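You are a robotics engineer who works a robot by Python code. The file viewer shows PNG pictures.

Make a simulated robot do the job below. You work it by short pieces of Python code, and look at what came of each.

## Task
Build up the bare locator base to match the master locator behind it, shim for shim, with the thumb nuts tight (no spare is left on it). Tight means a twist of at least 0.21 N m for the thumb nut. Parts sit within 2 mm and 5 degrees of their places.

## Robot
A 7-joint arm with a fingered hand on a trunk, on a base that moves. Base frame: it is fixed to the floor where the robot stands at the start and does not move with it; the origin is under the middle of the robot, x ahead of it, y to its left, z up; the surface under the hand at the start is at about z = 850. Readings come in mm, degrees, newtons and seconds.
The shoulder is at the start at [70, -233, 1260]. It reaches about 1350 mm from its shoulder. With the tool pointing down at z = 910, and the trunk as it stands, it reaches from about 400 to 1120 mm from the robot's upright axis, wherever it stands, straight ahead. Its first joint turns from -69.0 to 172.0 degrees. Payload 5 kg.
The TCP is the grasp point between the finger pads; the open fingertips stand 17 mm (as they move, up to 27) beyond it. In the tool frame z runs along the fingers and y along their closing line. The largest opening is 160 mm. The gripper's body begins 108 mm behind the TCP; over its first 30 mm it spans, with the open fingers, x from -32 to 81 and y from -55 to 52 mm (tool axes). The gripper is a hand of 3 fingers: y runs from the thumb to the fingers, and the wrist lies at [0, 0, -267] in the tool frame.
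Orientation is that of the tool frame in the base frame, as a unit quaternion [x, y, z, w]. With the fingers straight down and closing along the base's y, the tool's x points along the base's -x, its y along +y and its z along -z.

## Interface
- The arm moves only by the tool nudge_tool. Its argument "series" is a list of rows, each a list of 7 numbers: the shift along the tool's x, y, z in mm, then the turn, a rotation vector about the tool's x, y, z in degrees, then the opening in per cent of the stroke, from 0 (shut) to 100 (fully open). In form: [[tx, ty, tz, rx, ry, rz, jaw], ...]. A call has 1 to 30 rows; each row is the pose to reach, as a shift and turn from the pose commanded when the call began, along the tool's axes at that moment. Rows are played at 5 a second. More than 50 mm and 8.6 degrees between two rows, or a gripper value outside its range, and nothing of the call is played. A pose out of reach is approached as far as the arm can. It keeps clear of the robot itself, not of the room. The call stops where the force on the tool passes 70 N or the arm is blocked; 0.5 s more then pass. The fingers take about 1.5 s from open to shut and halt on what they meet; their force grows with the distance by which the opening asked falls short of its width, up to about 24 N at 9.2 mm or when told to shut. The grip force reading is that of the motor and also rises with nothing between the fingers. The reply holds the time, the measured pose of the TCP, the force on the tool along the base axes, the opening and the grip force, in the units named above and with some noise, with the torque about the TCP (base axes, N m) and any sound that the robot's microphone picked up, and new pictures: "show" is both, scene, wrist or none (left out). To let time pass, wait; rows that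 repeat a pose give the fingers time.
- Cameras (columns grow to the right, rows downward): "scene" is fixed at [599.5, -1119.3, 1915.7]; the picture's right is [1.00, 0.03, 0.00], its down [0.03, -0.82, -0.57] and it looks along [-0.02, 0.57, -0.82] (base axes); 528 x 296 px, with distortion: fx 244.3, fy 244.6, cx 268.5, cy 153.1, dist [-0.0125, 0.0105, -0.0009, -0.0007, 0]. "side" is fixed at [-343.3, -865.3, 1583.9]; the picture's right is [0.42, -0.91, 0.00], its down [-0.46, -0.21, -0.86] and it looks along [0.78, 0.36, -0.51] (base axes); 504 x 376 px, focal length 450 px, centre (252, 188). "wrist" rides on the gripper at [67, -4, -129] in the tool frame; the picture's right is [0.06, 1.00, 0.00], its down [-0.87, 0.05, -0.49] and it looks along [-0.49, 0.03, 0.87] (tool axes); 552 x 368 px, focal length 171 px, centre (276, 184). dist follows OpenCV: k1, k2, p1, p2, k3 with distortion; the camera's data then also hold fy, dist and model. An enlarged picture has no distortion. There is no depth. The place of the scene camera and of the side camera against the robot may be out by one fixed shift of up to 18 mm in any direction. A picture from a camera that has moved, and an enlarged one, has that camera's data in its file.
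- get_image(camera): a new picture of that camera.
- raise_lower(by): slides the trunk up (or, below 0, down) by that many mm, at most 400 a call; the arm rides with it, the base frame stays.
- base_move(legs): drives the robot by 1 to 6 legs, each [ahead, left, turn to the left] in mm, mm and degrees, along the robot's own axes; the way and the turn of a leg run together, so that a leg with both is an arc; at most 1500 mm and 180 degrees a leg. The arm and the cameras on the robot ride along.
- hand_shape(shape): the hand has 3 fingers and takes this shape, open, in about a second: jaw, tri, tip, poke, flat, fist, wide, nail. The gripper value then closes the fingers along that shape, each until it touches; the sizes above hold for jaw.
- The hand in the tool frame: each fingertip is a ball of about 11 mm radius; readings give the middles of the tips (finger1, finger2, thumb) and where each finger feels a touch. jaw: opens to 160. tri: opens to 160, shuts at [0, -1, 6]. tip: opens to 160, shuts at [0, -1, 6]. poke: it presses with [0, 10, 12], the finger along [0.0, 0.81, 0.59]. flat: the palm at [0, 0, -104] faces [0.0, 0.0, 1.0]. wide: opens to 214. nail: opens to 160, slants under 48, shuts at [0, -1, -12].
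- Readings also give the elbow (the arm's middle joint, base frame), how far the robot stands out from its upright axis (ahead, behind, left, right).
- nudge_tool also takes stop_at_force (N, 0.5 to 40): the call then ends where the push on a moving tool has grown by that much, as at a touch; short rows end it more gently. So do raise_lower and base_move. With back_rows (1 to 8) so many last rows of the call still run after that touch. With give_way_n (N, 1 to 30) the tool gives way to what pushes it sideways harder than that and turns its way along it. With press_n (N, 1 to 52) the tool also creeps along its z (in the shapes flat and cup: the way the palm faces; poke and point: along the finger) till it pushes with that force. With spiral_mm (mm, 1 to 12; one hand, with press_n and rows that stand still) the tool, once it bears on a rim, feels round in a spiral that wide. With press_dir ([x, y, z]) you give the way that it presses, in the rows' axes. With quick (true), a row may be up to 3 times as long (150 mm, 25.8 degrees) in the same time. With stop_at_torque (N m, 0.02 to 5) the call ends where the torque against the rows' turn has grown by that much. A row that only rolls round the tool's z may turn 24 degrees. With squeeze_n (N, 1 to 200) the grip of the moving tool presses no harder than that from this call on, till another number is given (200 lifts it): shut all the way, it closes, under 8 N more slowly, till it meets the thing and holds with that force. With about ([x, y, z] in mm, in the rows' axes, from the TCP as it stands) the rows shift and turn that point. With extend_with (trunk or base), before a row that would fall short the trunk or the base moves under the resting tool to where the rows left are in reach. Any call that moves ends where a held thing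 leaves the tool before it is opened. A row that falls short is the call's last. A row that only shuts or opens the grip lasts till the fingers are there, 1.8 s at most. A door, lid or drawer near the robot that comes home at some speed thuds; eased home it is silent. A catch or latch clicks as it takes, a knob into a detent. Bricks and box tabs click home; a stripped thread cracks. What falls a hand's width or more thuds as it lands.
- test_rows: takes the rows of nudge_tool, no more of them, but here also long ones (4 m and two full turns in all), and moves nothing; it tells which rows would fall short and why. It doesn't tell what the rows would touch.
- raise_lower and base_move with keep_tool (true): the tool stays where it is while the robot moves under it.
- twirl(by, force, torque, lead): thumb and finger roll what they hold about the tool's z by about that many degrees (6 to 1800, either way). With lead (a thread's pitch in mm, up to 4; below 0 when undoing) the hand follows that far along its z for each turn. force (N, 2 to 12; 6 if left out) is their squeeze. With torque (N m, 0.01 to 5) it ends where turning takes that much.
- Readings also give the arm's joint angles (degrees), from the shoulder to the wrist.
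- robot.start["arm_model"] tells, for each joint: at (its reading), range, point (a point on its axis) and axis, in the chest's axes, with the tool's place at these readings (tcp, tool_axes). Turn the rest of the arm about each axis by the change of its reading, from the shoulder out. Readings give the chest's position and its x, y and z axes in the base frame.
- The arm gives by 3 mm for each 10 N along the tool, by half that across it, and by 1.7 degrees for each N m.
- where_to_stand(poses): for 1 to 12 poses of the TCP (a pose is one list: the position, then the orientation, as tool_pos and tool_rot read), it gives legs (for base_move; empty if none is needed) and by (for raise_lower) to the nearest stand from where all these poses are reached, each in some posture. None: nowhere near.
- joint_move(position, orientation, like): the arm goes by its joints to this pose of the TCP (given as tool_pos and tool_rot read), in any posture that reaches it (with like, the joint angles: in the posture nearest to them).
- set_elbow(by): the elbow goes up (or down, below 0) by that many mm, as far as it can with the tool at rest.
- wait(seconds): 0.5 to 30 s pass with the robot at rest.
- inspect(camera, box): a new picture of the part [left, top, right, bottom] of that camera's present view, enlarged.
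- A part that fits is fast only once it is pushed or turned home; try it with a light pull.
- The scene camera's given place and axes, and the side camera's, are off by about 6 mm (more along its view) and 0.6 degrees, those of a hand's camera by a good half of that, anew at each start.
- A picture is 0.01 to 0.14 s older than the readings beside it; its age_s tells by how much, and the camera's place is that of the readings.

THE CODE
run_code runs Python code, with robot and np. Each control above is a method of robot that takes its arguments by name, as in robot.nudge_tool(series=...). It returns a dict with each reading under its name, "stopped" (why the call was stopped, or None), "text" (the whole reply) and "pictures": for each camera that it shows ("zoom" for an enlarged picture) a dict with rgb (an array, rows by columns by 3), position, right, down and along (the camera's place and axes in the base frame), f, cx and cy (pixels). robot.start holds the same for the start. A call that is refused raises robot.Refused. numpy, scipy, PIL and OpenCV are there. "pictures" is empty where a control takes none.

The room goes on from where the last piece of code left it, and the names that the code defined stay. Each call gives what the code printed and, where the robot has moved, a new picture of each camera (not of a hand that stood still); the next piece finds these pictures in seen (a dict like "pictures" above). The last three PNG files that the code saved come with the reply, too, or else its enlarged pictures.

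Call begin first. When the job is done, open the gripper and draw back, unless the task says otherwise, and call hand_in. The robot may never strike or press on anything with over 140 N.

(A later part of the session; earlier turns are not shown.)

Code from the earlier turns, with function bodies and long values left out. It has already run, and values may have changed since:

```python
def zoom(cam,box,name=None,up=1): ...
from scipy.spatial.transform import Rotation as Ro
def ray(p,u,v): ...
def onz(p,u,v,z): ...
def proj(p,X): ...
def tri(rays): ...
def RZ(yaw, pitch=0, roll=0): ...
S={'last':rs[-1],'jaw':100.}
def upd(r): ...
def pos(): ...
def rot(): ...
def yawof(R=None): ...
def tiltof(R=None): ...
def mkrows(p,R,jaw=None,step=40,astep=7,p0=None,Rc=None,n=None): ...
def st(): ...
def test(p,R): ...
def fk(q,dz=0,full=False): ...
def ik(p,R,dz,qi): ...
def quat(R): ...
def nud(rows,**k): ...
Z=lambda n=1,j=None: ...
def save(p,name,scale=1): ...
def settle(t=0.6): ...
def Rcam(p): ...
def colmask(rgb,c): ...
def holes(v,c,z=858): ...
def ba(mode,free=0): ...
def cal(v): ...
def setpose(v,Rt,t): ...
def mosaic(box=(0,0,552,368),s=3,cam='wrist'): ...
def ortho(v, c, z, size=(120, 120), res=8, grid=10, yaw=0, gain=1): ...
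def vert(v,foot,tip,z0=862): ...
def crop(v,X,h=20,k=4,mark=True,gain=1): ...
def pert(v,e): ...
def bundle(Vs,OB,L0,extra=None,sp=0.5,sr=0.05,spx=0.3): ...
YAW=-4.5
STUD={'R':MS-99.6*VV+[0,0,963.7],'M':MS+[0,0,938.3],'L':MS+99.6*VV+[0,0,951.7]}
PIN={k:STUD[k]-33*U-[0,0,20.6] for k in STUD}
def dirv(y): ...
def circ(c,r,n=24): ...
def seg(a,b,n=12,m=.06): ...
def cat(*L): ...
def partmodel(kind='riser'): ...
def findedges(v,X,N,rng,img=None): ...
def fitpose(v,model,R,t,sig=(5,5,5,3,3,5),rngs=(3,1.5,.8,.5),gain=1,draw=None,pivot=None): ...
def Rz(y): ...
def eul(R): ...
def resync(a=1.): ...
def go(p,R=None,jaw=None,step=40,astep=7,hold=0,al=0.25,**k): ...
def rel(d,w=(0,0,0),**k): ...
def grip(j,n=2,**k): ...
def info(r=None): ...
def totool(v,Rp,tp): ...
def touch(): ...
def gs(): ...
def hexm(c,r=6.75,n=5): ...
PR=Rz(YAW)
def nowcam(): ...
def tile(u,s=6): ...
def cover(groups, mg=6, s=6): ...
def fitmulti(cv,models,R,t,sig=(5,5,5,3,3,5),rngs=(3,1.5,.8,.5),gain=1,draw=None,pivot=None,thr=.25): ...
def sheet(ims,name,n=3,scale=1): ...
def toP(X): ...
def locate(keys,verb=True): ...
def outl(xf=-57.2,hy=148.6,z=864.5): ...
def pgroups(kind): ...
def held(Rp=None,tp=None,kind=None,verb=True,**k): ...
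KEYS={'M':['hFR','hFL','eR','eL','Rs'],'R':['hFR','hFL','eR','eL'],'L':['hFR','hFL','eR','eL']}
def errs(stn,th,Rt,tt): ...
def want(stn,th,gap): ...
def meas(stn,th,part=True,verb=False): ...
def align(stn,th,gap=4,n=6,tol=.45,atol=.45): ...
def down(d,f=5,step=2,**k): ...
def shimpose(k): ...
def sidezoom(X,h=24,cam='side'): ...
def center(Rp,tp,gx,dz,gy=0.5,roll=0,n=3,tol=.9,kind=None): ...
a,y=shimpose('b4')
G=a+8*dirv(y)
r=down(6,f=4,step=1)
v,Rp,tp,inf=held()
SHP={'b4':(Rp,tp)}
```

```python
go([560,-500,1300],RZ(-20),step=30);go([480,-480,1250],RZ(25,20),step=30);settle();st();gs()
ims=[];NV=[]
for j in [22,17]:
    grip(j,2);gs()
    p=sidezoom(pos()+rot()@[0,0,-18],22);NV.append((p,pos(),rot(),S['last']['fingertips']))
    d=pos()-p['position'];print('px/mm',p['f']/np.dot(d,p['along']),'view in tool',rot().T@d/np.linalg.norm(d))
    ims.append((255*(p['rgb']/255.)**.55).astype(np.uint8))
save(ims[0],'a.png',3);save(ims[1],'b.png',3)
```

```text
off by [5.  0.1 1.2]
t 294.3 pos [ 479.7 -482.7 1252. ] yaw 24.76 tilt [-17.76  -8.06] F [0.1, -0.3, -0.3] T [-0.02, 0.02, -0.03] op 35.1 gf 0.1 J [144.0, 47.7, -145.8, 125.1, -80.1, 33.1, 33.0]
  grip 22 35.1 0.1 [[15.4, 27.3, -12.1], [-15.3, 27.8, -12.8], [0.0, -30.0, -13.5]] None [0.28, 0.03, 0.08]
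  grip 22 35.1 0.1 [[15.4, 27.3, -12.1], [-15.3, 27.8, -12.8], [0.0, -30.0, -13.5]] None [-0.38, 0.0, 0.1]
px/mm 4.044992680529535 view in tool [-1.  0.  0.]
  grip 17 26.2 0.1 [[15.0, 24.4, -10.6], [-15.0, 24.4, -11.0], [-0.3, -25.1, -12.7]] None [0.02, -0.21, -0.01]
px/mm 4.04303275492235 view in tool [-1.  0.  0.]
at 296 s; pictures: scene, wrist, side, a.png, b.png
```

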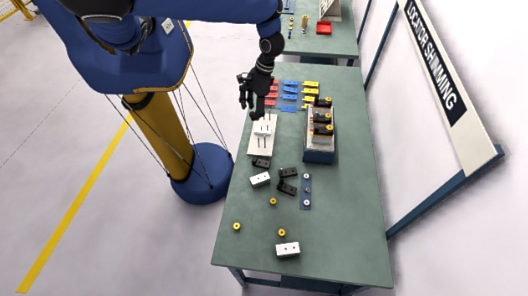

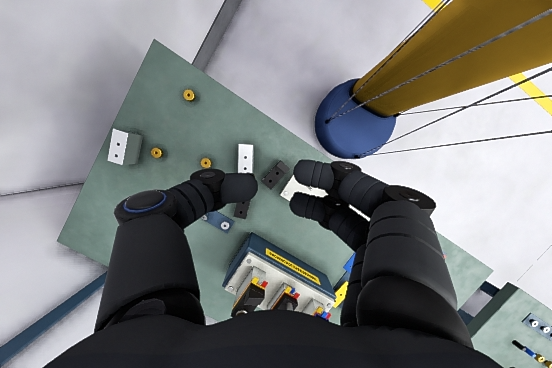

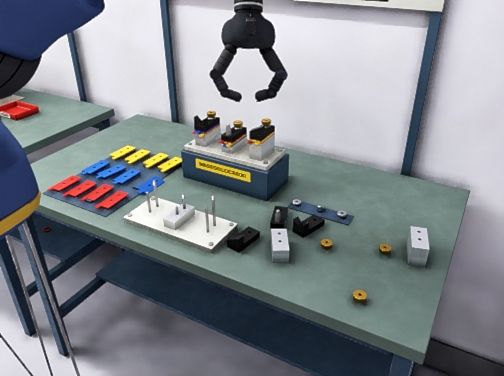

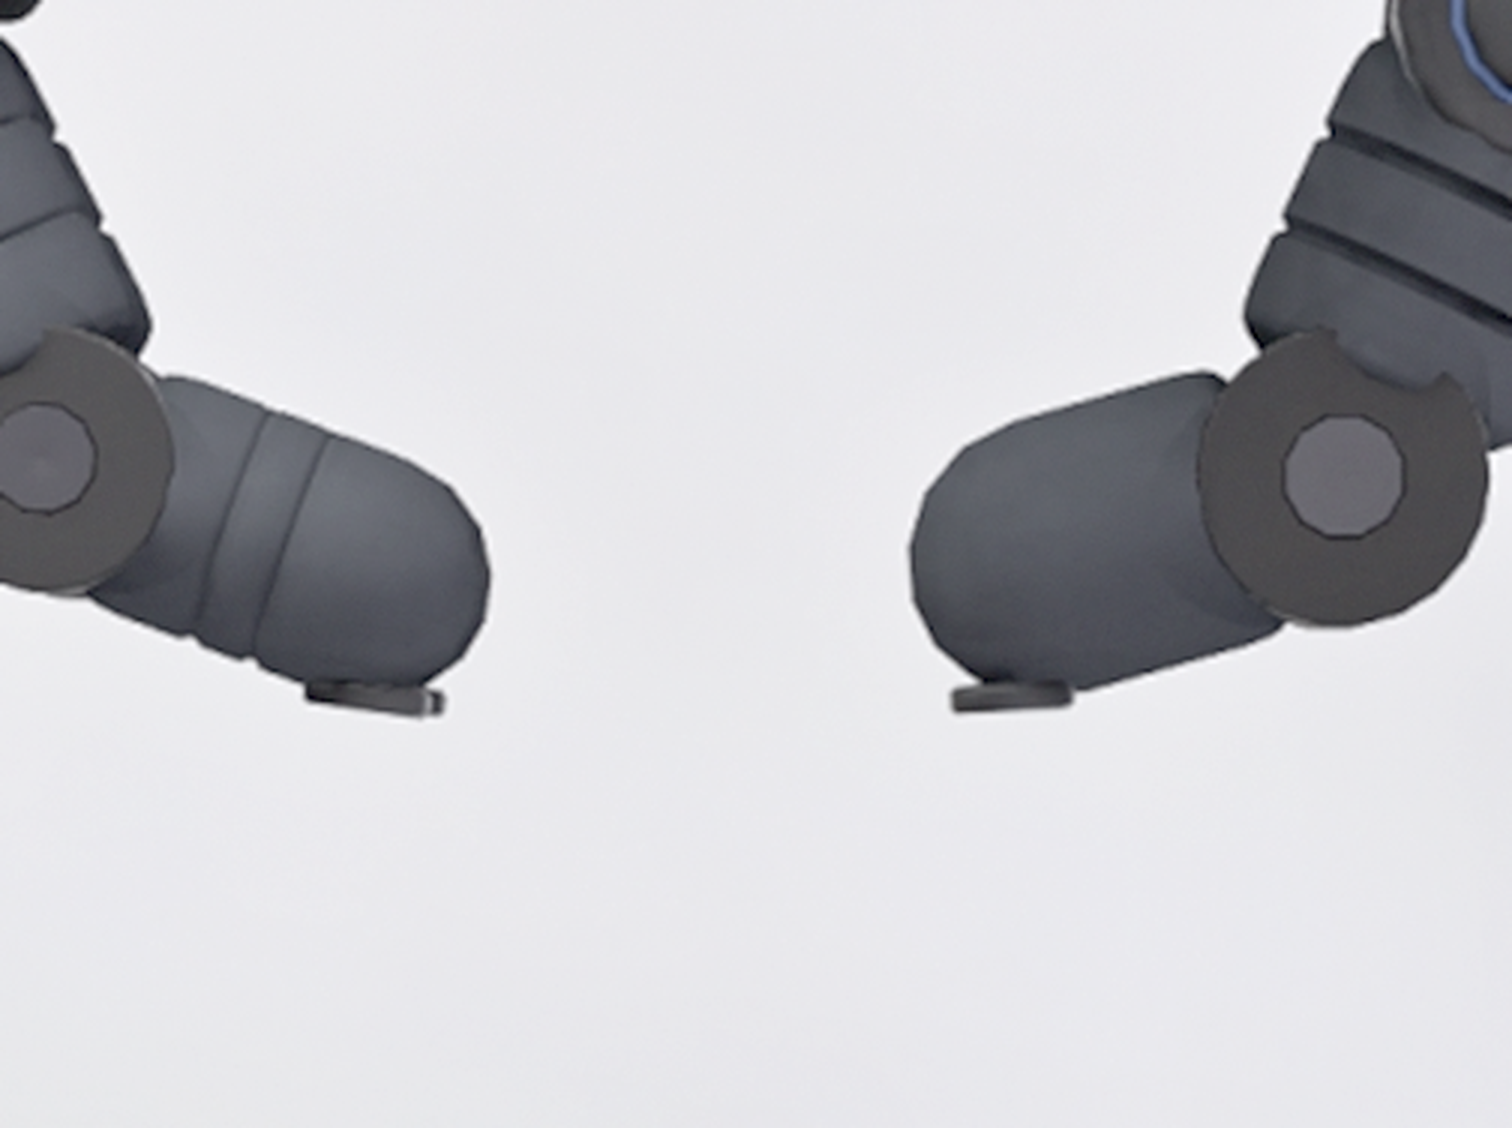

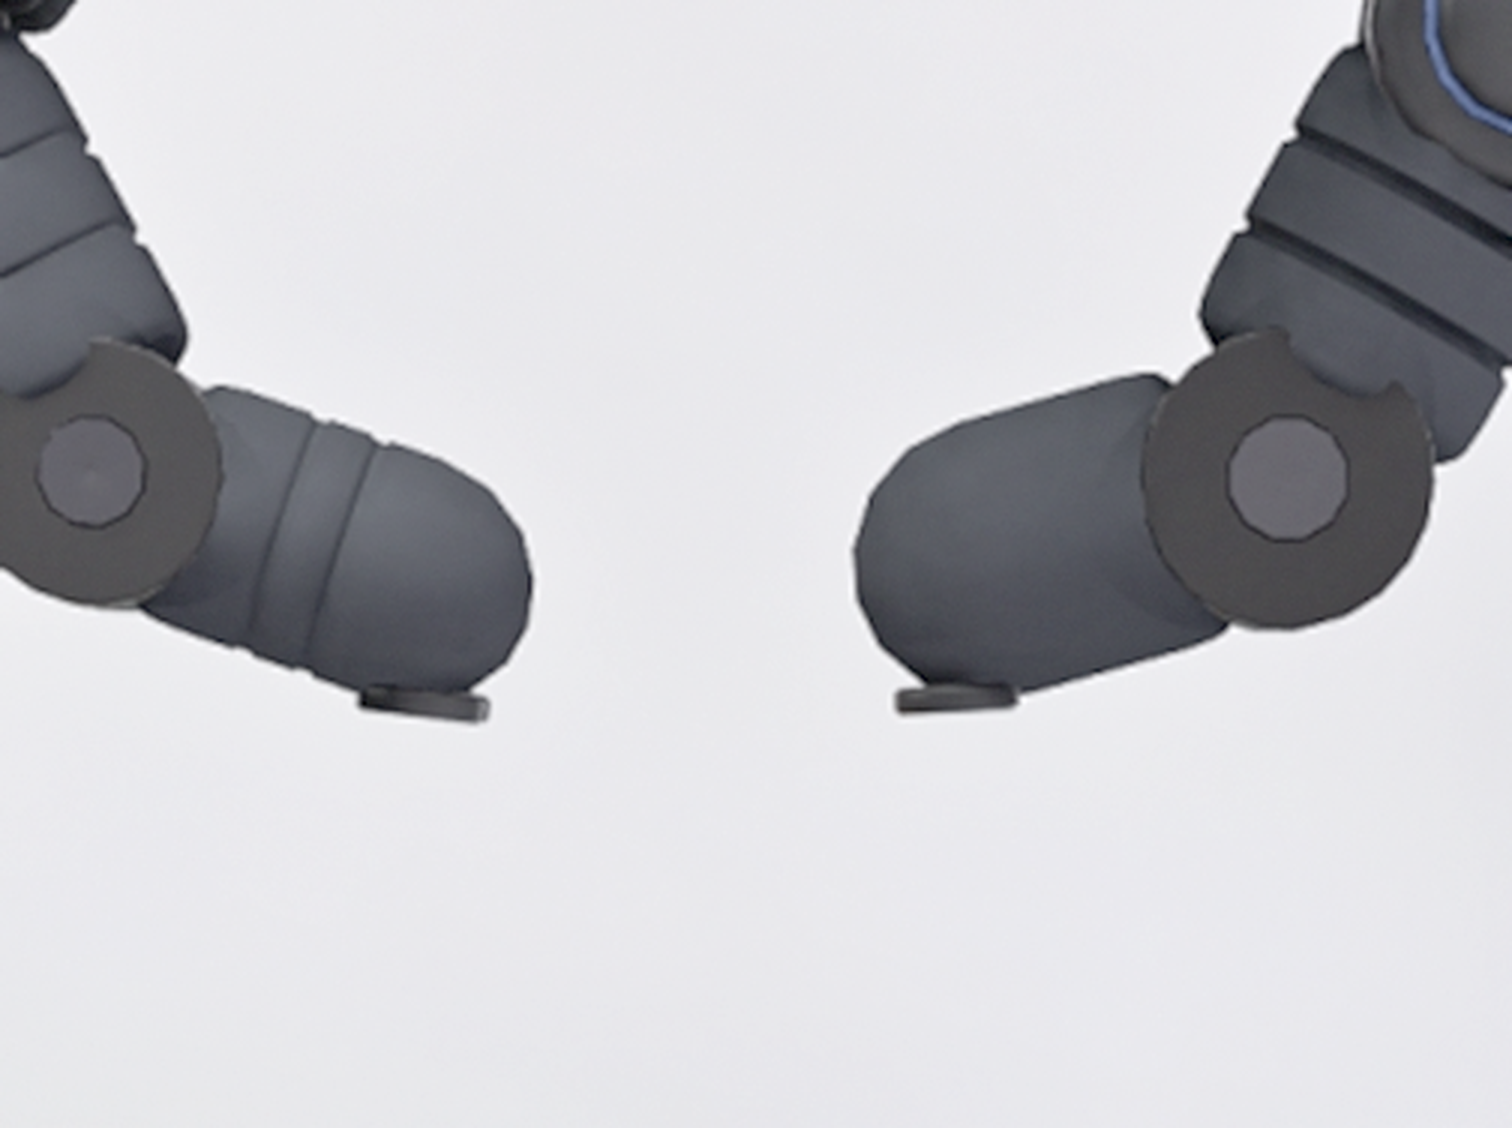

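```python
go([540,-300,1150],0,step=30);go([620,100,1050],0,step=40)
Rp,tp=SHP['b4'];y=eul(Rp)[0];G=tp+8*dirv(y)
grip(25,1)
go([G[0],G[1],885],y,step=20);settle();st()
v,Rp,tp,inf=center(Rp,tp,8,12,gy=.8,kind='shim')
sheet(S['held'],'a.png')
grip(7,2);gs()
r=down(16,f=2,step=1);settle(.5);gs();st()
v,Rp2,tp2,inf=held(Rp,tp);sheet(S['held'],'b.png')
```

```text
t 305.4 pos [667.7 184.4 885.3] yaw -4.01 tilt [0.35 0.22] F [1.1, -0.4, 0.3] T [0.01, 0.02, 0.02] op 38.0 gf 0.0 J [92.9, -9.1, -123.4, 79.6, -56.9, 8.0, 94.9]
  part [657.78 183.95 863.82] [-4.27 -0.12  0.08] in tool [ 9.4  -0.99 21.37] [-0.24  0.13 -0.11] 0.92 0.096
  part [658.07 183.43 863.53] [-4.3  -0.02 -0.07] in tool [ 8.05  0.16 11.68] [ 0.25 -0.33  0.26] 0.93 0.093
  part [658.92 182.77 863.77] [-4.28 -0.13  0.03] in tool [ 8.2  -0.63 12.49] [ 0.27  0.05 -0.29] 0.94 0.097
  grip 7 11.7 0.0 [[14.9, 16.7, -11.9], [-14.9, 16.2, -11.6], [-0.2, -17.5, -13.3]] None [0.28, -0.27, -0.01]
  STOPPED: stopped in row 14: the force on the tool changed by as much as was asked; the commanded pose now lies on the row's line, as far along as the tool got
  grip 7 11.9 0.0 [[14.9, 16.7, -11.9], [-14.9, 16.2, -11.6], [-0.2, -17.5, -13.3]] [None, None, [0.1, -18.1, -2.0]] [-0.08, 0.34, 0.28]
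t 312.7 pos [663.9 184.8 864.4] yaw -4.59 tilt [0.12 0.22] F [0.1, 0.0, 0.8] T [0.02, 0.0, 0.0] op 11.9 gf 0.0 J [92.5, -9.5, -124.5, 79.4, -55.7, 8.1, 95.8]
  part [657.41 184.24 863.6 ] [-4.33 -0.04  0.39] in tool [ 6.04 -0.8   0.72] [0.25 0.08 0.15] 0.87 0.116
at 313 s; pictures: scene, wrist, side, a.png, b.png
```

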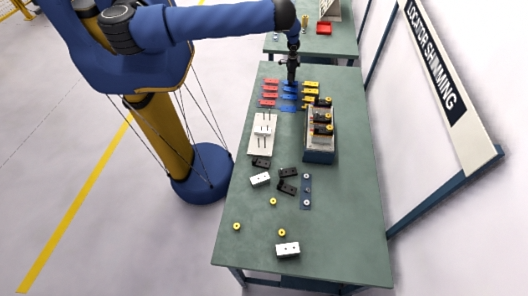

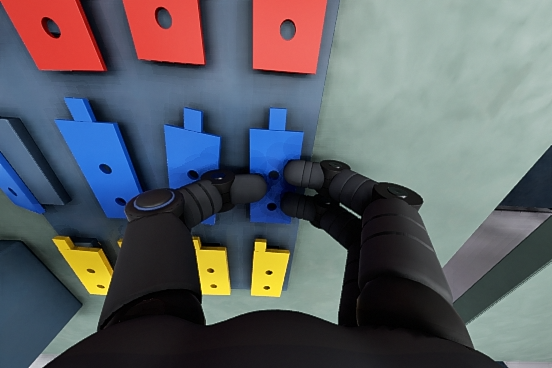

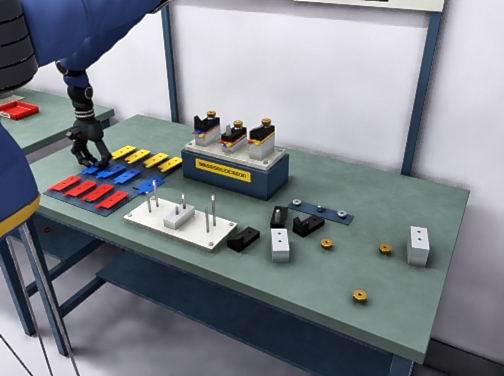

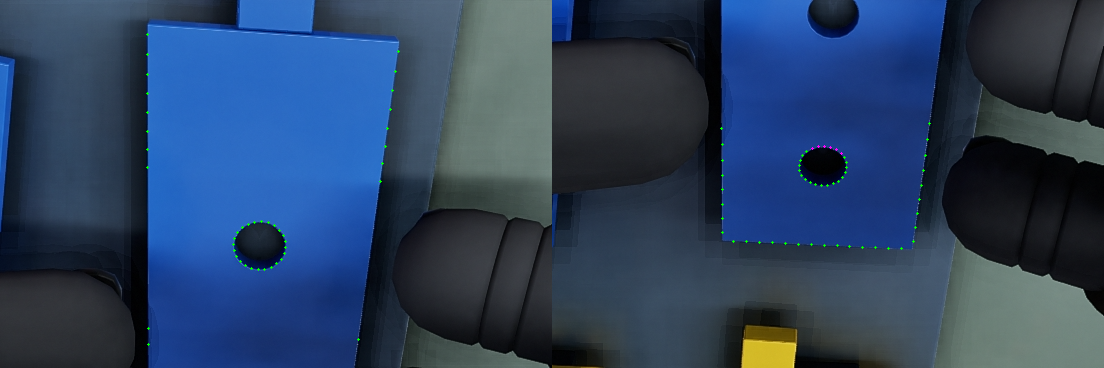

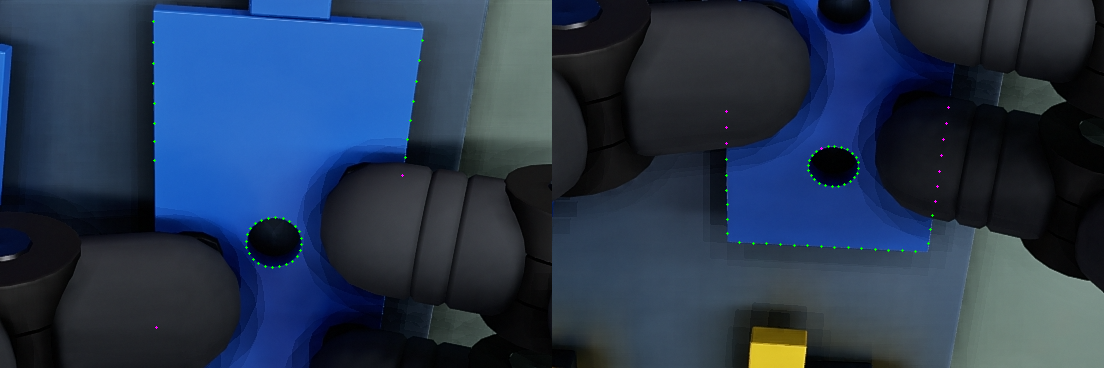

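```python
rel([0,0,4],step=2);grip(25,2)
def center2(Rp,tp,gx,dz,gy=0.8,roll=0,n=5,tol=1.,ztol=.5,kind=None,f=3):
    for i in range(n+1):
        v,Rp,tp,inf=held(Rp,tp,kind)
        if inf['inl']<.55: raise Exception('part not found')
        y=eul(Rp)[0];T=tp+Rz(y)@[gx,gy,dz];d=T-v['t'];w=Ro.from_matrix(RZ(y,0,roll)@v['Rt'].T).as_rotvec(degrees=True);dl=Rz(y).T@d
        if (abs(dl[1])<tol and abs(dl[0])<2*tol and abs(d[2])<ztol and np.linalg.norm(w)<.6) or i==n: break
        r=rel(d*(1 if np.linalg.norm(d)>2.5 else .75),w*.8,step=3,stop_at_force=f);settle(.5)
        if r['stopped']: gs();v,Rp,tp,inf=held(Rp,tp,kind);break
    return v,Rp,tp,inf
v,Rp,tp,inf=center2(Rp,tp,8,-2.8)
gs()
grip(0,3,squeeze_n=6);gs();v,Rp,tp,inf=held()
save(sidezoom(pos(),20),'b.png',2)
```

```text
part [658.34 182.69 863.61] [-4.34 -0.07 -0.08] in tool [ 6.17 -1.12  4.14] [ 0.26  0.01 -0.29] 0.95 0.109
  part [658.66 183.31 864.6 ] [-4.28 -0.07 -0.03] in tool [ 8.12 -1.16 -2.42] [-0.23 -0.04 -0.3 ] 0.96 0.102
  grip 25 37.6 0.1 [[15.0, 30.3, -11.8], [-15.3, 30.8, -10.9], [0.1, -31.8, -12.8]] None [0.25, 0.01, -0.08]
  grip 0 32.7 5.8 [[15.3, 27.5, -12.5], [-15.6, 27.0, -12.1], [-0.2, -27.4, -13.1]] [[15.2, 20.1, -1.8], [-15.5, 20.0, -1.2], [0.2, -19.7, -1.9]] [-0.11, 0.05, 0.54]
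  part [658.7  184.29 863.56] [-4.03 -0.17 -1.07] in tool [ 8.32  0.41 -1.94] [ 0.08 -0.1  -1.3 ] 0.91 0.117
at 317 s; pictures: scene, wrist, side, b.png
```

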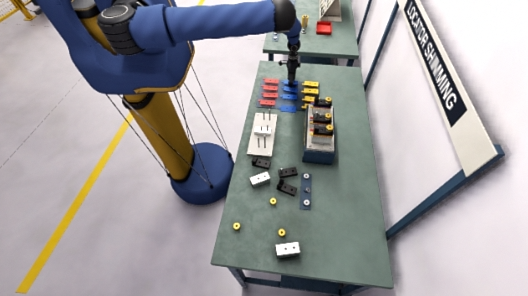

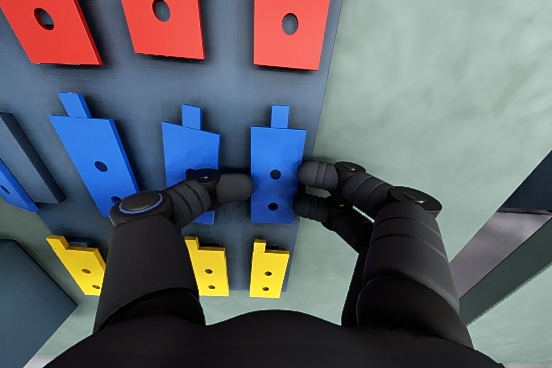

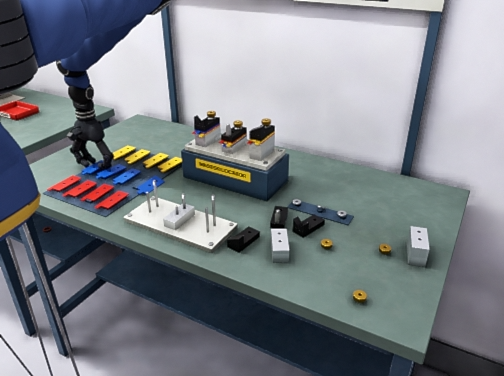

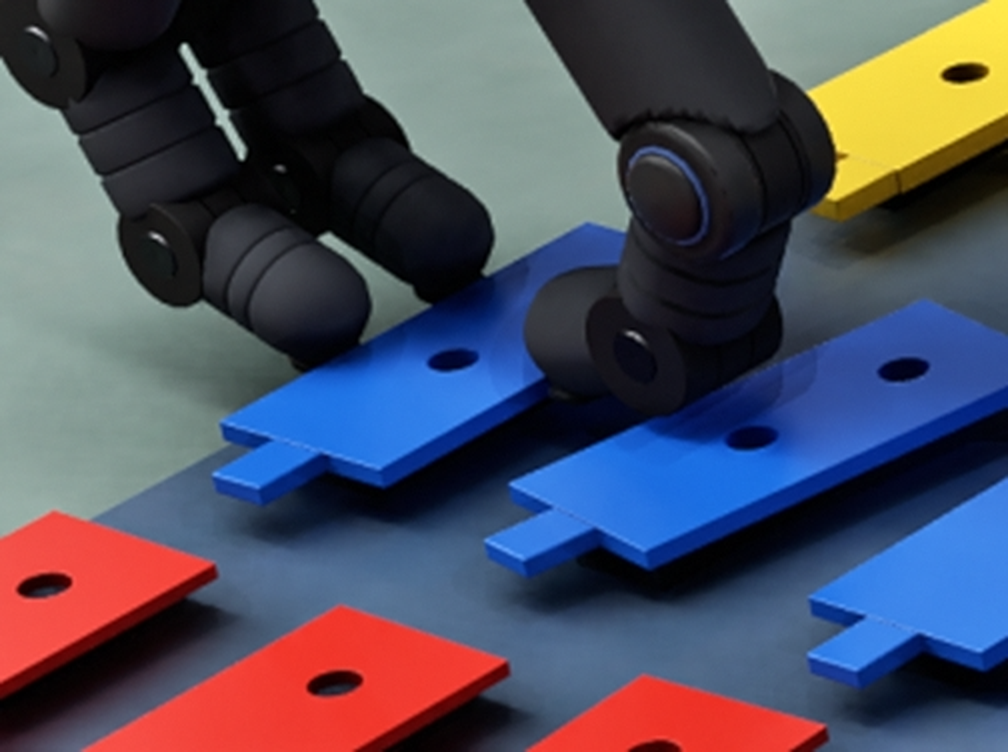

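```python
rel([0,0,5],step=2);settle(.5);gs();v,Rp,tp,inf=held()
for i in range(4):
    if inf['inl']<.6 or abs(eul(Rp)[2])>5: break
    settle(2.5);gs();v,Rp,tp,inf=held()
save(sidezoom(pos(),20),'b.png',2)
```

```text
grip 0 32.7 5.8 [[15.3, 27.5, -12.5], [-15.6, 27.0, -12.1], [-0.2, -27.4, -13.1]] [[14.5, 20.6, -1.9], [-15.4, 19.7, -2.2], [-0.4, -19.6, -1.6]] [-0.02, 0.16, -0.42]
  part [658.84 184.18 868.03] [-4.03 -0.07 -1.06] in tool [ 8.2   0.38 -1.86] [ 0.02 -0.08 -1.35] 0.89 0.111
  grip 0 32.7 6.2 [[15.3, 27.5, -12.5], [-15.6, 27.0, -12.1], [-0.2, -27.4, -13.1]] [[15.1, 19.6, -1.7], [-15.5, 20.0, -2.5], [-0.4, -20.1, -2.1]] [-0.01, -0.08, -0.42]
  part [658.84 184.09 868.04] [-4.03 -0.08 -1.05] in tool [ 8.21  0.38 -1.87] [ 0.03 -0.08 -1.35] 0.89 0.113
  grip 0 32.1 5.5 [[15.3, 27.5, -12.5], [-14.5, 26.8, -11.1], [-0.2, -27.4, -13.1]] [[15.4, 20.0, -1.7], [-14.9, 19.6, -1.1], [-0.1, -20.4, -1.8]] [-0.05, 0.08, -0.32]
  part [658.86 184.38 868.01] [-4.01  0.95 -2.04] in tool [ 8.21  0.66 -1.84] [ 0.04  0.94 -2.35] 0.93 0.111
  grip 0 32.1 6.0 [[15.3, 27.5, -12.5], [-14.5, 26.8, -11.1], [-0.2, -27.4, -13.1]] [[15.3, 19.5, -2.2], [-16.2, 20.0, -2.0], [-0.4, -20.0, -2.0]] [-0.04, 0.0, -0.44]
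  part [658.81 184.38 868.04] [-4.01  0.93 -2.13] in tool [ 8.25  0.66 -1.87] [ 0.04  0.93 -2.43] 0.91 0.114
  grip 0 31.6 5.7 [[15.3, 27.3, -10.2], [-14.5, 26.8, -11.1], [-0.2, -27.4, -13.1]] [[16.0, 20.0, -2.0], [-15.1, 20.4, -1.1], [-1.3, -19.4, -2.4]] [-0.06, 0.0, -0.42]
  part [658.79 184.42 867.8 ] [-4.07  0.09 -2.43] in tool [ 8.27  0.7  -1.63] [-0.02  0.09 -2.74] 0.92 0.112
at 329 s; pictures: scene, wrist, side, b.png
```

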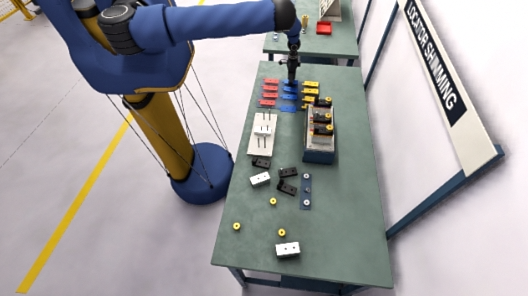

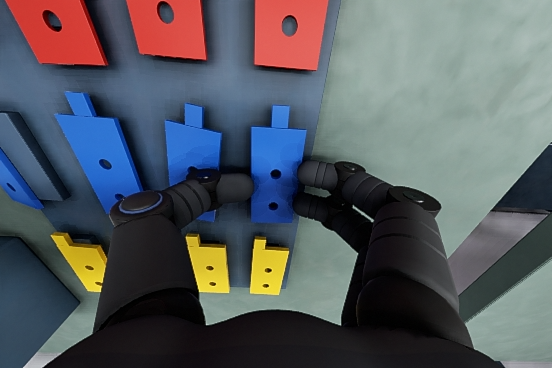

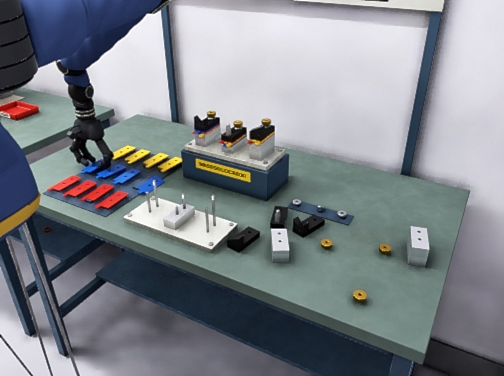

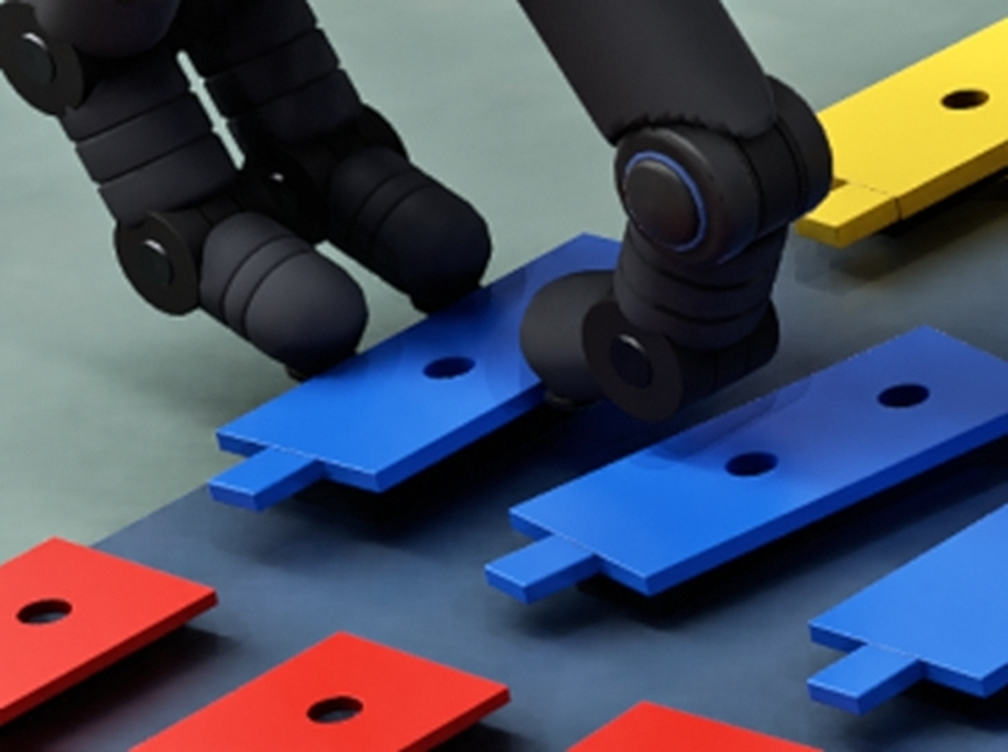

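```python
rel([0,0,24],step=8);held()
go([640,150,1000],YAW,step=25);gs()
go([520,-200,1000],YAW,step=35);gs();held()
p,R=want('M',4,12);go(p+[0,0,25],R,step=25);go(p,R,step=12);settle();st();gs()
print(align('M',4,gap=3.5,atol=.8));gs();sheet(S['held'],'a.png')
```

```text
part [658.41 184.63 892.65] [-4.18 -0.12 -3.12] in tool [ 8.16  0.7  -1.5 ] [-0.09  0.06 -3.04] 0.86 0.104
  grip 0 31.6 5.9 [[15.3, 27.3, -10.2], [-14.5, 26.8, -11.1], [-0.2, -27.4, -13.1]] [[16.1, 20.2, -1.6], [-14.0, 20.1, -1.5], [-1.3, -20.7, -1.7]] [0.2, 0.4, 0.0]
  grip 0 31.9 6.5 [[14.4, 26.2, -10.7], [-14.8, 26.7, -11.8], [-0.2, -27.4, -13.1]] [[17.9, 19.7, -1.0], [-13.6, 19.8, -1.6], [-2.2, -19.9, -2.1]] [-0.2, 0.9, 0.6]
  part [ 514.04 -199.8  1001.27] [-4.08 -0.72 -1.95] in tool [ 8.03  0.34 -1.16] [-0.05 -0.59 -1.87] 0.89 0.066
t 337.0 pos [ 508.4 -254.6  952.9] yaw -4.23 tilt [-0.5   1.97] F [0.3, -0.7, -0.5] T [0.0, -0.02, 0.01] op 31.4 gf 6.4 J [100.8, 40.7, -125.3, 128.5, -60.8, -9.9, 87.0]
  grip 0 31.4 6.4 [[14.4, 26.2, -10.7], [-14.8, 26.7, -11.8], [-0.2, -27.4, -13.1]] [[17.9, 18.7, -0.6], [-12.8, 19.7, -1.7], [-2.5, -20.3, -1.7]] [0.01, 0.02, -0.33]
  stud err [ 1.23 -1.6  13.58] pin err [ 1.23 -1.64 34.02] ang [ 0.07 -0.28  0.6 ] | loc [ 1.44 -1.3   1.63] 102 F [0.01, 0.02, -0.33]
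  stud err [ 0.17 -0.27  2.75] pin err [ 0.17 -0.31 23.43] ang [0.06 0.15 0.15] | loc [ 0.42 -0.16  0.59] 102 F [0.22, 0.3, -0.6]
True
  grip 0 31.4 6.0 [[14.4, 26.2, -10.7], [-14.8, 26.7, -11.8], [-0.2, -27.4, -13.1]] [[17.4, 19.8, -0.9], [-13.0, 20.3, -1.7], [-2.5, -19.7, -1.8]] [0.22, 0.3, -0.6]
at 338 s; pictures: scene, wrist, side, a.png
```

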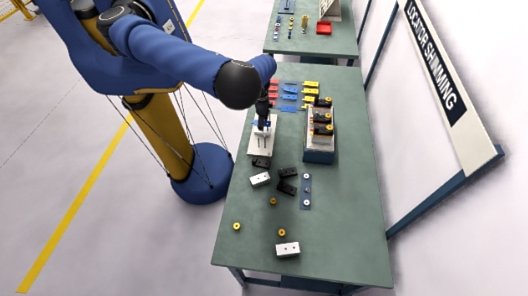

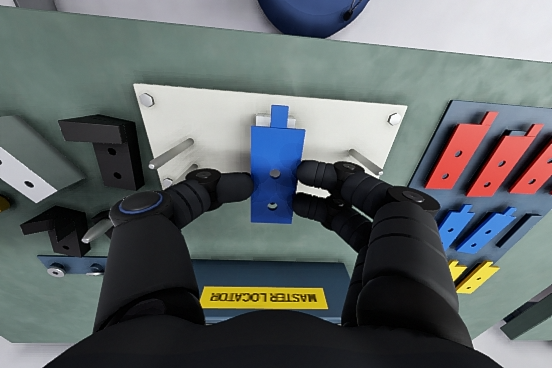

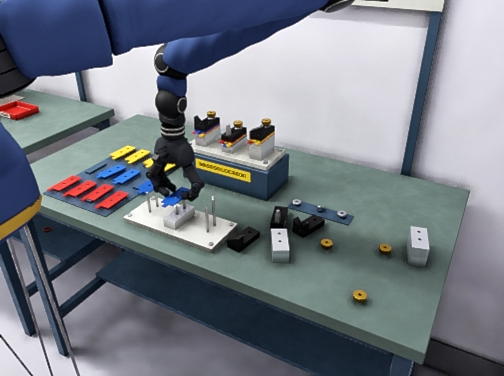

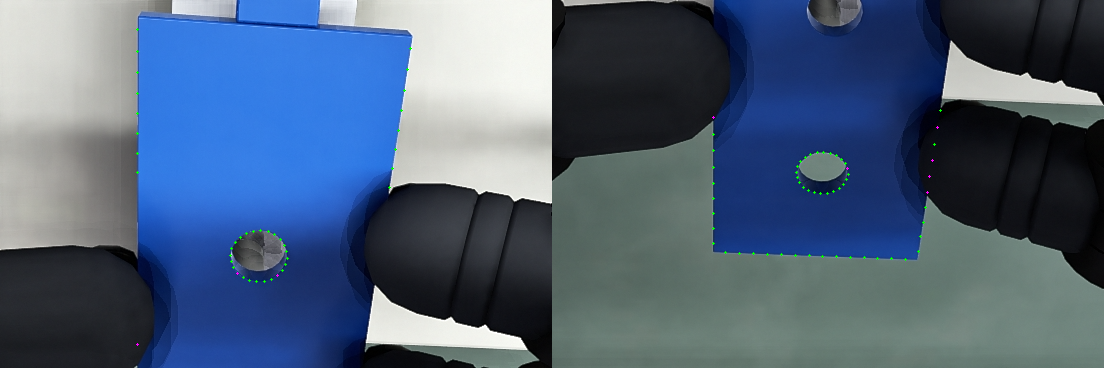

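```python
def stage(stn,th,to,f=2,step=1.5,corr=True):
    # lower until the part's underside is 'to' mm over the stud tip (negative = below); lateral error is corrected on the way
    Rt,tt,es,ep,a=S['m']
    d=np.array([0,0,to-es[2]]);w=np.zeros(3)
    if corr:
        e=(es+ep)/2;d[:2]=-.6*(PR@e)[:2]*(np.hypot(*e[:2])>.3)
    r=rel(d,w,step=step,stop_at_force=f);settle(.5);S['m']=meas(stn,th);return r
S['m']=meas('M',4)
for to in [-6,-17,-28]:
    r=stage('M',4,to)
    if r['stopped']: break
gs();sheet(S['held'],'a.png')
```

```text
stud err [ 0.24 -0.27  2.68] pin err [ 0.24 -0.32 23.34] ang [0.1  0.11 0.24] | loc [ 0.44 -0.2   0.6 ] 102 F [0.22, 0.3, -0.6]
  stud err [ 0.38 -0.63 -5.56] pin err [ 0.38 -0.67 15.12] ang [0.06 0.13 0.16] | loc [ 0.63 -0.34  1.06] 105 F [-0.01, -0.29, -0.04]
  stud err [  0.1   -0.16 -17.37] pin err [ 0.1  -0.22  3.41] ang [ 0.1   0.31 -0.15] | loc [ 0.25 -0.15  1.23] 110 F [-0.13, -0.03, -0.4]
  STOPPED: stopped in row 6: the force on the tool changed by as much as was asked; the commanded pose now lies on the row's line, as far along as the tool got
  stud err [  0.2   -0.14 -21.95] pin err [ 0.2  -0.21 -1.35] ang [ 0.12  0.   -0.12] | loc [-0.08  0.14  0.87] 110 F [0.39, 0.1, -0.14]
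  grip 0 31.4 5.8 [[14.4, 26.2, -10.7], [-14.8, 26.7, -11.8], [-0.2, -27.4, -13.1]] [[17.0, 19.8, -0.4], [-13.8, 20.5, -1.7], [-1.6, -20.3, -1.9]] [0.39, 0.1, -0.14]
at 345 s; pictures: scene, wrist, side, a.png
```

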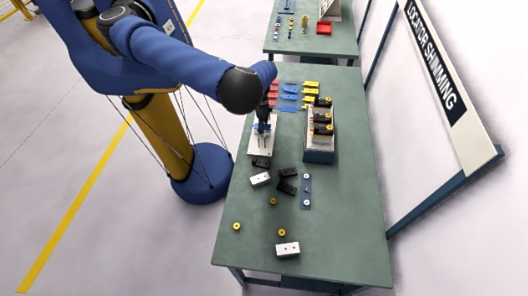

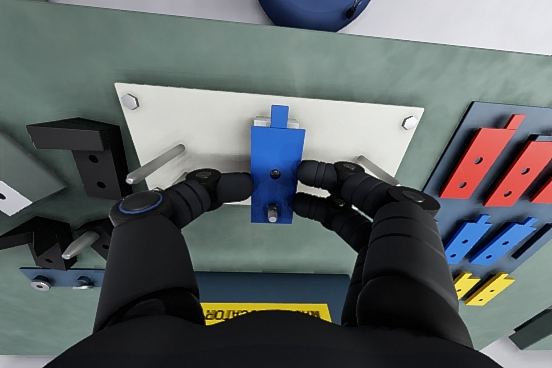

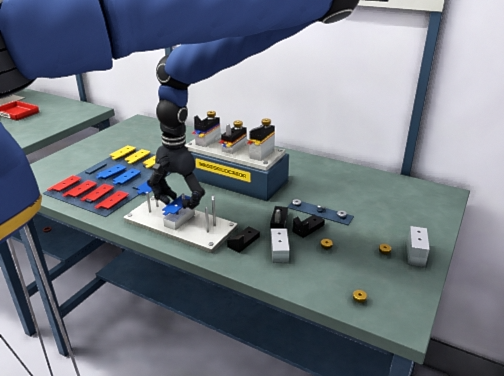

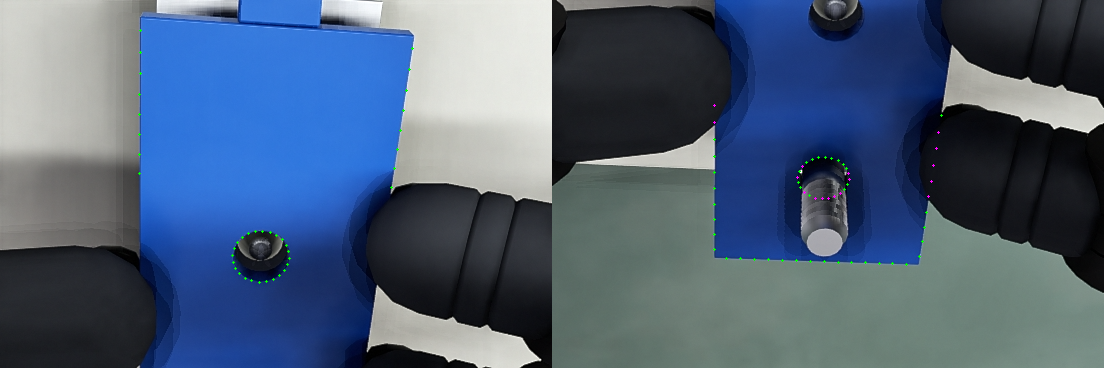

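```python
TOP={'M':890.6}
for to in [-32,-44]:
    r=stage('M',4,to,f=3.5,step=2)
    if r['stopped']: break
if not r['stopped']:
    r=stage('M',4,-49.5,f=3,step=1);gs();print('bottom',STUD['M'][2]+S['m'][2][2])
def check(stn,top,kind):
    # measure the part lying on the stack
    Rt,tt,inf,cv=locate(KEYS[stn],verb=False);v=cv[0][0];A=v['Rt']@Rt.T
    tp=PIN[stn].copy();tp[2]=top
    v,Rp,tp2,inf=held(A@PR,v['t']+A@(tp-tt),kind,verb=False)
    Rp=Rt@S['hR'];tp2=tt+Rt@S['ht'];print('  seated: off',PR.T@(tp2-tp),'top z %.2f'%tp2[2],'ang',eul(PR.T@Rp),inf['inl']);return tp2[2]
if abs(STUD['M'][2]+S['m'][2][2]-890.6)<2:
    grip(25,2);gs();rel([0,0,15],step=5,stop_at_force=5);go([508,-254,965],YAW,step=15);settle();check('M',894.6,'shim')
save(sidezoom(PIN['M'],28),'b.png',2)
```

```text
stud err [  0.64   0.42 -32.34] pin err [  0.65   0.3  -10.97] ang [ 0.22  1.34 -0.51] | loc [ 1.31 -0.12  1.6 ] 112 F [0.31, -0.15, -0.83]
  stud err [  0.14  -0.59 -44.29] pin err [  0.15  -0.72 -22.93] ang [ 0.22  1.33 -0.56] | loc [0.5  0.06 1.25] 109 F [0.58, 0.08, -0.8]
  STOPPED: stopped in row 6: the force on the tool changed by as much as was asked; the commanded pose now lies on the row's line, as far along as the tool got
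  stud err [  0.27  -0.6  -47.93] pin err [  0.27  -0.71 -27.36] ang [ 0.18 -0.06  0.04] | loc [-0.79  0.89  1.25] 103 F [0.03, 0.09, 0.99]
  grip 0 31.6 6.3 [[15.6, 25.5, -11.4], [-15.4, 26.1, -11.8], [-0.2, -27.4, -13.1]] [[15.2, 19.9, -1.7], [-15.5, 20.1, -1.9], [-1.2, -20.1, -2.7]] [0.03, 0.09, 0.99]
bottom 890.373006723037
  grip 25 37.0 0.0 [[15.2, 29.9, -11.6], [-14.9, 29.5, -11.7], [-0.6, -32.0, -13.5]] None [-0.01, -0.07, 0.39]
  seated: off [ 0.05 -0.77 -0.44] top z 894.16 ang [ 0.22  0.32 -0.09] 0.85
at 356 s; pictures: scene, wrist, side, b.png
```

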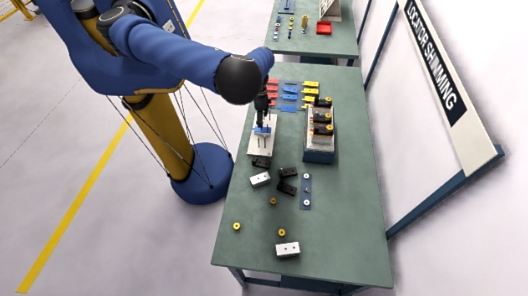

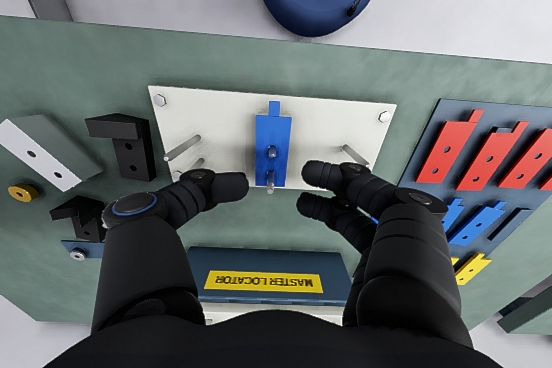

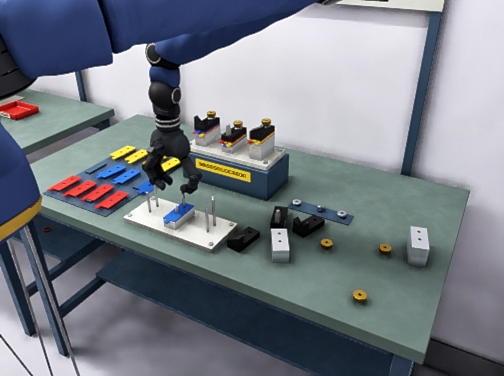

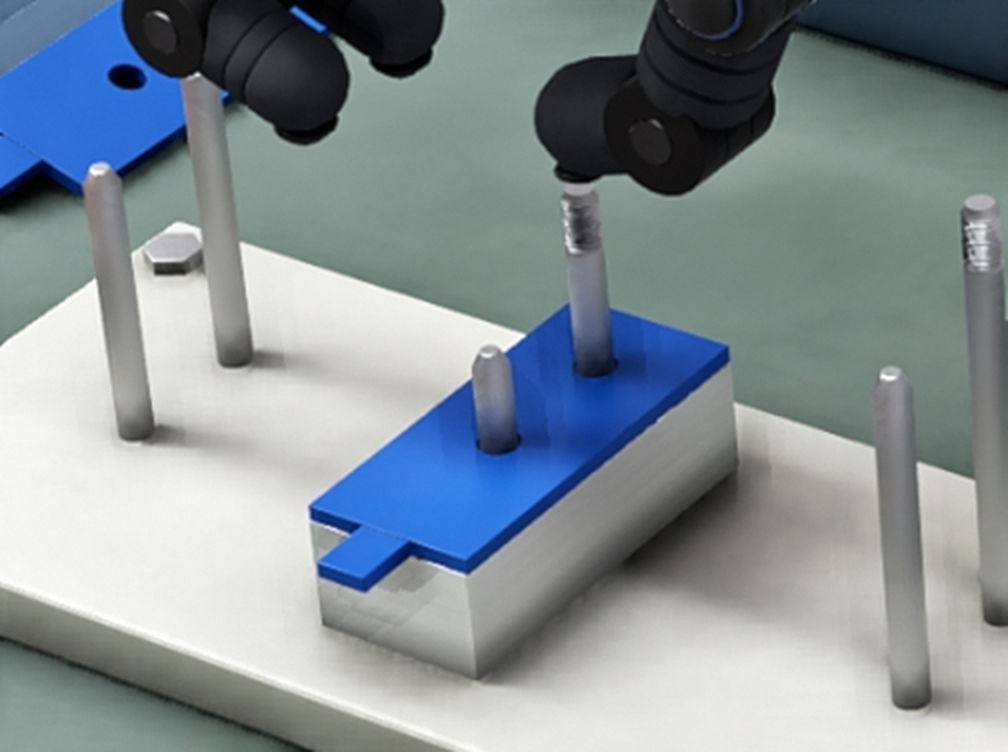

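```python
TH={'r':3,'b':4,'y':5};DZ={'r':-1.4,'b':-2.2,'y':-2.5}
def pickshim(k,sq=6):
    a,y=shimpose(k);a[2]+=.9;G=a+8*dirv(y)
    p=pos()
    if p[2]<995: go([p[0],p[1],1000],step=25)
    grip(25,1)
    go([min(G[0],600),max(G[1],-20),1000],y);go([G[0],G[1],940],y,step=30);go([G[0],G[1],878],y,step=20);settle()
    v,Rp,tp,inf=center2(Rz(y),a,8,5,kind='shim',n=2,ztol=1.5,tol=1.2)
    v,Rp,tp,inf=center2(Rp,tp,8,DZ[k[0]],ztol=.45)
    print('before closing',S['ht'])
    if abs(S['ht'][2]-DZ[k[0]])>1: raise Exception('height')
    grip(0,3,squeeze_n=sq);gs();v,Rp,tp,inf=held()
    r=rel([0,0,6],step=2);settle(.5);gs();v,Rp,tp,inf=held()
    ok=inf['inl']>.6 and abs(S['ht'][2]+1.6)<2 and np.abs(eul(Rp)[1:]).max()<5 and not r['stopped']
    print('held ok',ok);return ok
TOP['M']=894.3
ok=pickshim('y2');save(sidezoom(pos(),20),'b.png',2)
```

```text
part [788.15  28.12 864.24] [-7.38  0.08 -0.08] in tool [ 9.2  -1.09 13.94] [0.13 0.17 0.01] 0.99 0.109
  part [787.83  29.13 864.49] [-7.34  0.01 -0.12] in tool [ 8.95 -0.87  4.96] [-0.15  0.03 -0.3 ] 1.0 0.109
  part [787.84  29.13 864.47] [-7.34  0.   -0.12] in tool [ 8.94 -0.87  4.98] [-0.15  0.03 -0.31] 1.0 0.112
  part [788.89  27.8  865.33] [-7.35 -0.01 -0.06] in tool [ 7.54 -0.88 -1.89] [-0.16 -0.01 -0.29] 1.0 0.105
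  part [787.98  29.13 865.63] [-7.37  0.13 -0.09] in tool [ 7.78 -0.07 -3.23] [0.35 0.03 0.12] 1.0 0.106
  part [788.17  28.42 864.37] [-7.36  0.04 -0.04] in tool [ 7.83 -0.13 -2.53] [-0.16 -0.05  0.08] 1.0 0.105
before closing [ 7.83 -0.13 -2.53]
  grip 0 32.2 5.8 [[14.1, 27.3, -11.9], [-14.9, 26.7, -10.9], [0.0, -28.7, -12.9]] [[15.6, 20.2, -2.9], [-14.6, 19.7, -2.5], [0.1, -20.0, -0.6]] [0.2, 0.09, 1.6]
  part [787.99  29.83 864.95] [-7.1   0.09 -0.29] in tool [ 7.85  0.46 -1.7 ] [ 0.11 -0.07 -0.25] 0.93 0.105
  grip 0 32.2 5.8 [[14.1, 27.3, -11.9], [-14.9, 26.7, -10.9], [0.0, -28.7, -12.9]] [[14.6, 19.5, -1.4], [-14.9, 19.8, -3.0], [0.3, -20.0, -2.5]] [-0.37, -0.21, -0.78]
  part [788.86  29.02 869.6 ] [-7.08  0.14 -0.42] in tool [ 7.85  0.37 -1.63] [ 0.12  0.   -0.33] 0.93 0.103
held ok True
at 372 s; pictures: scene, wrist, side, b.png
```

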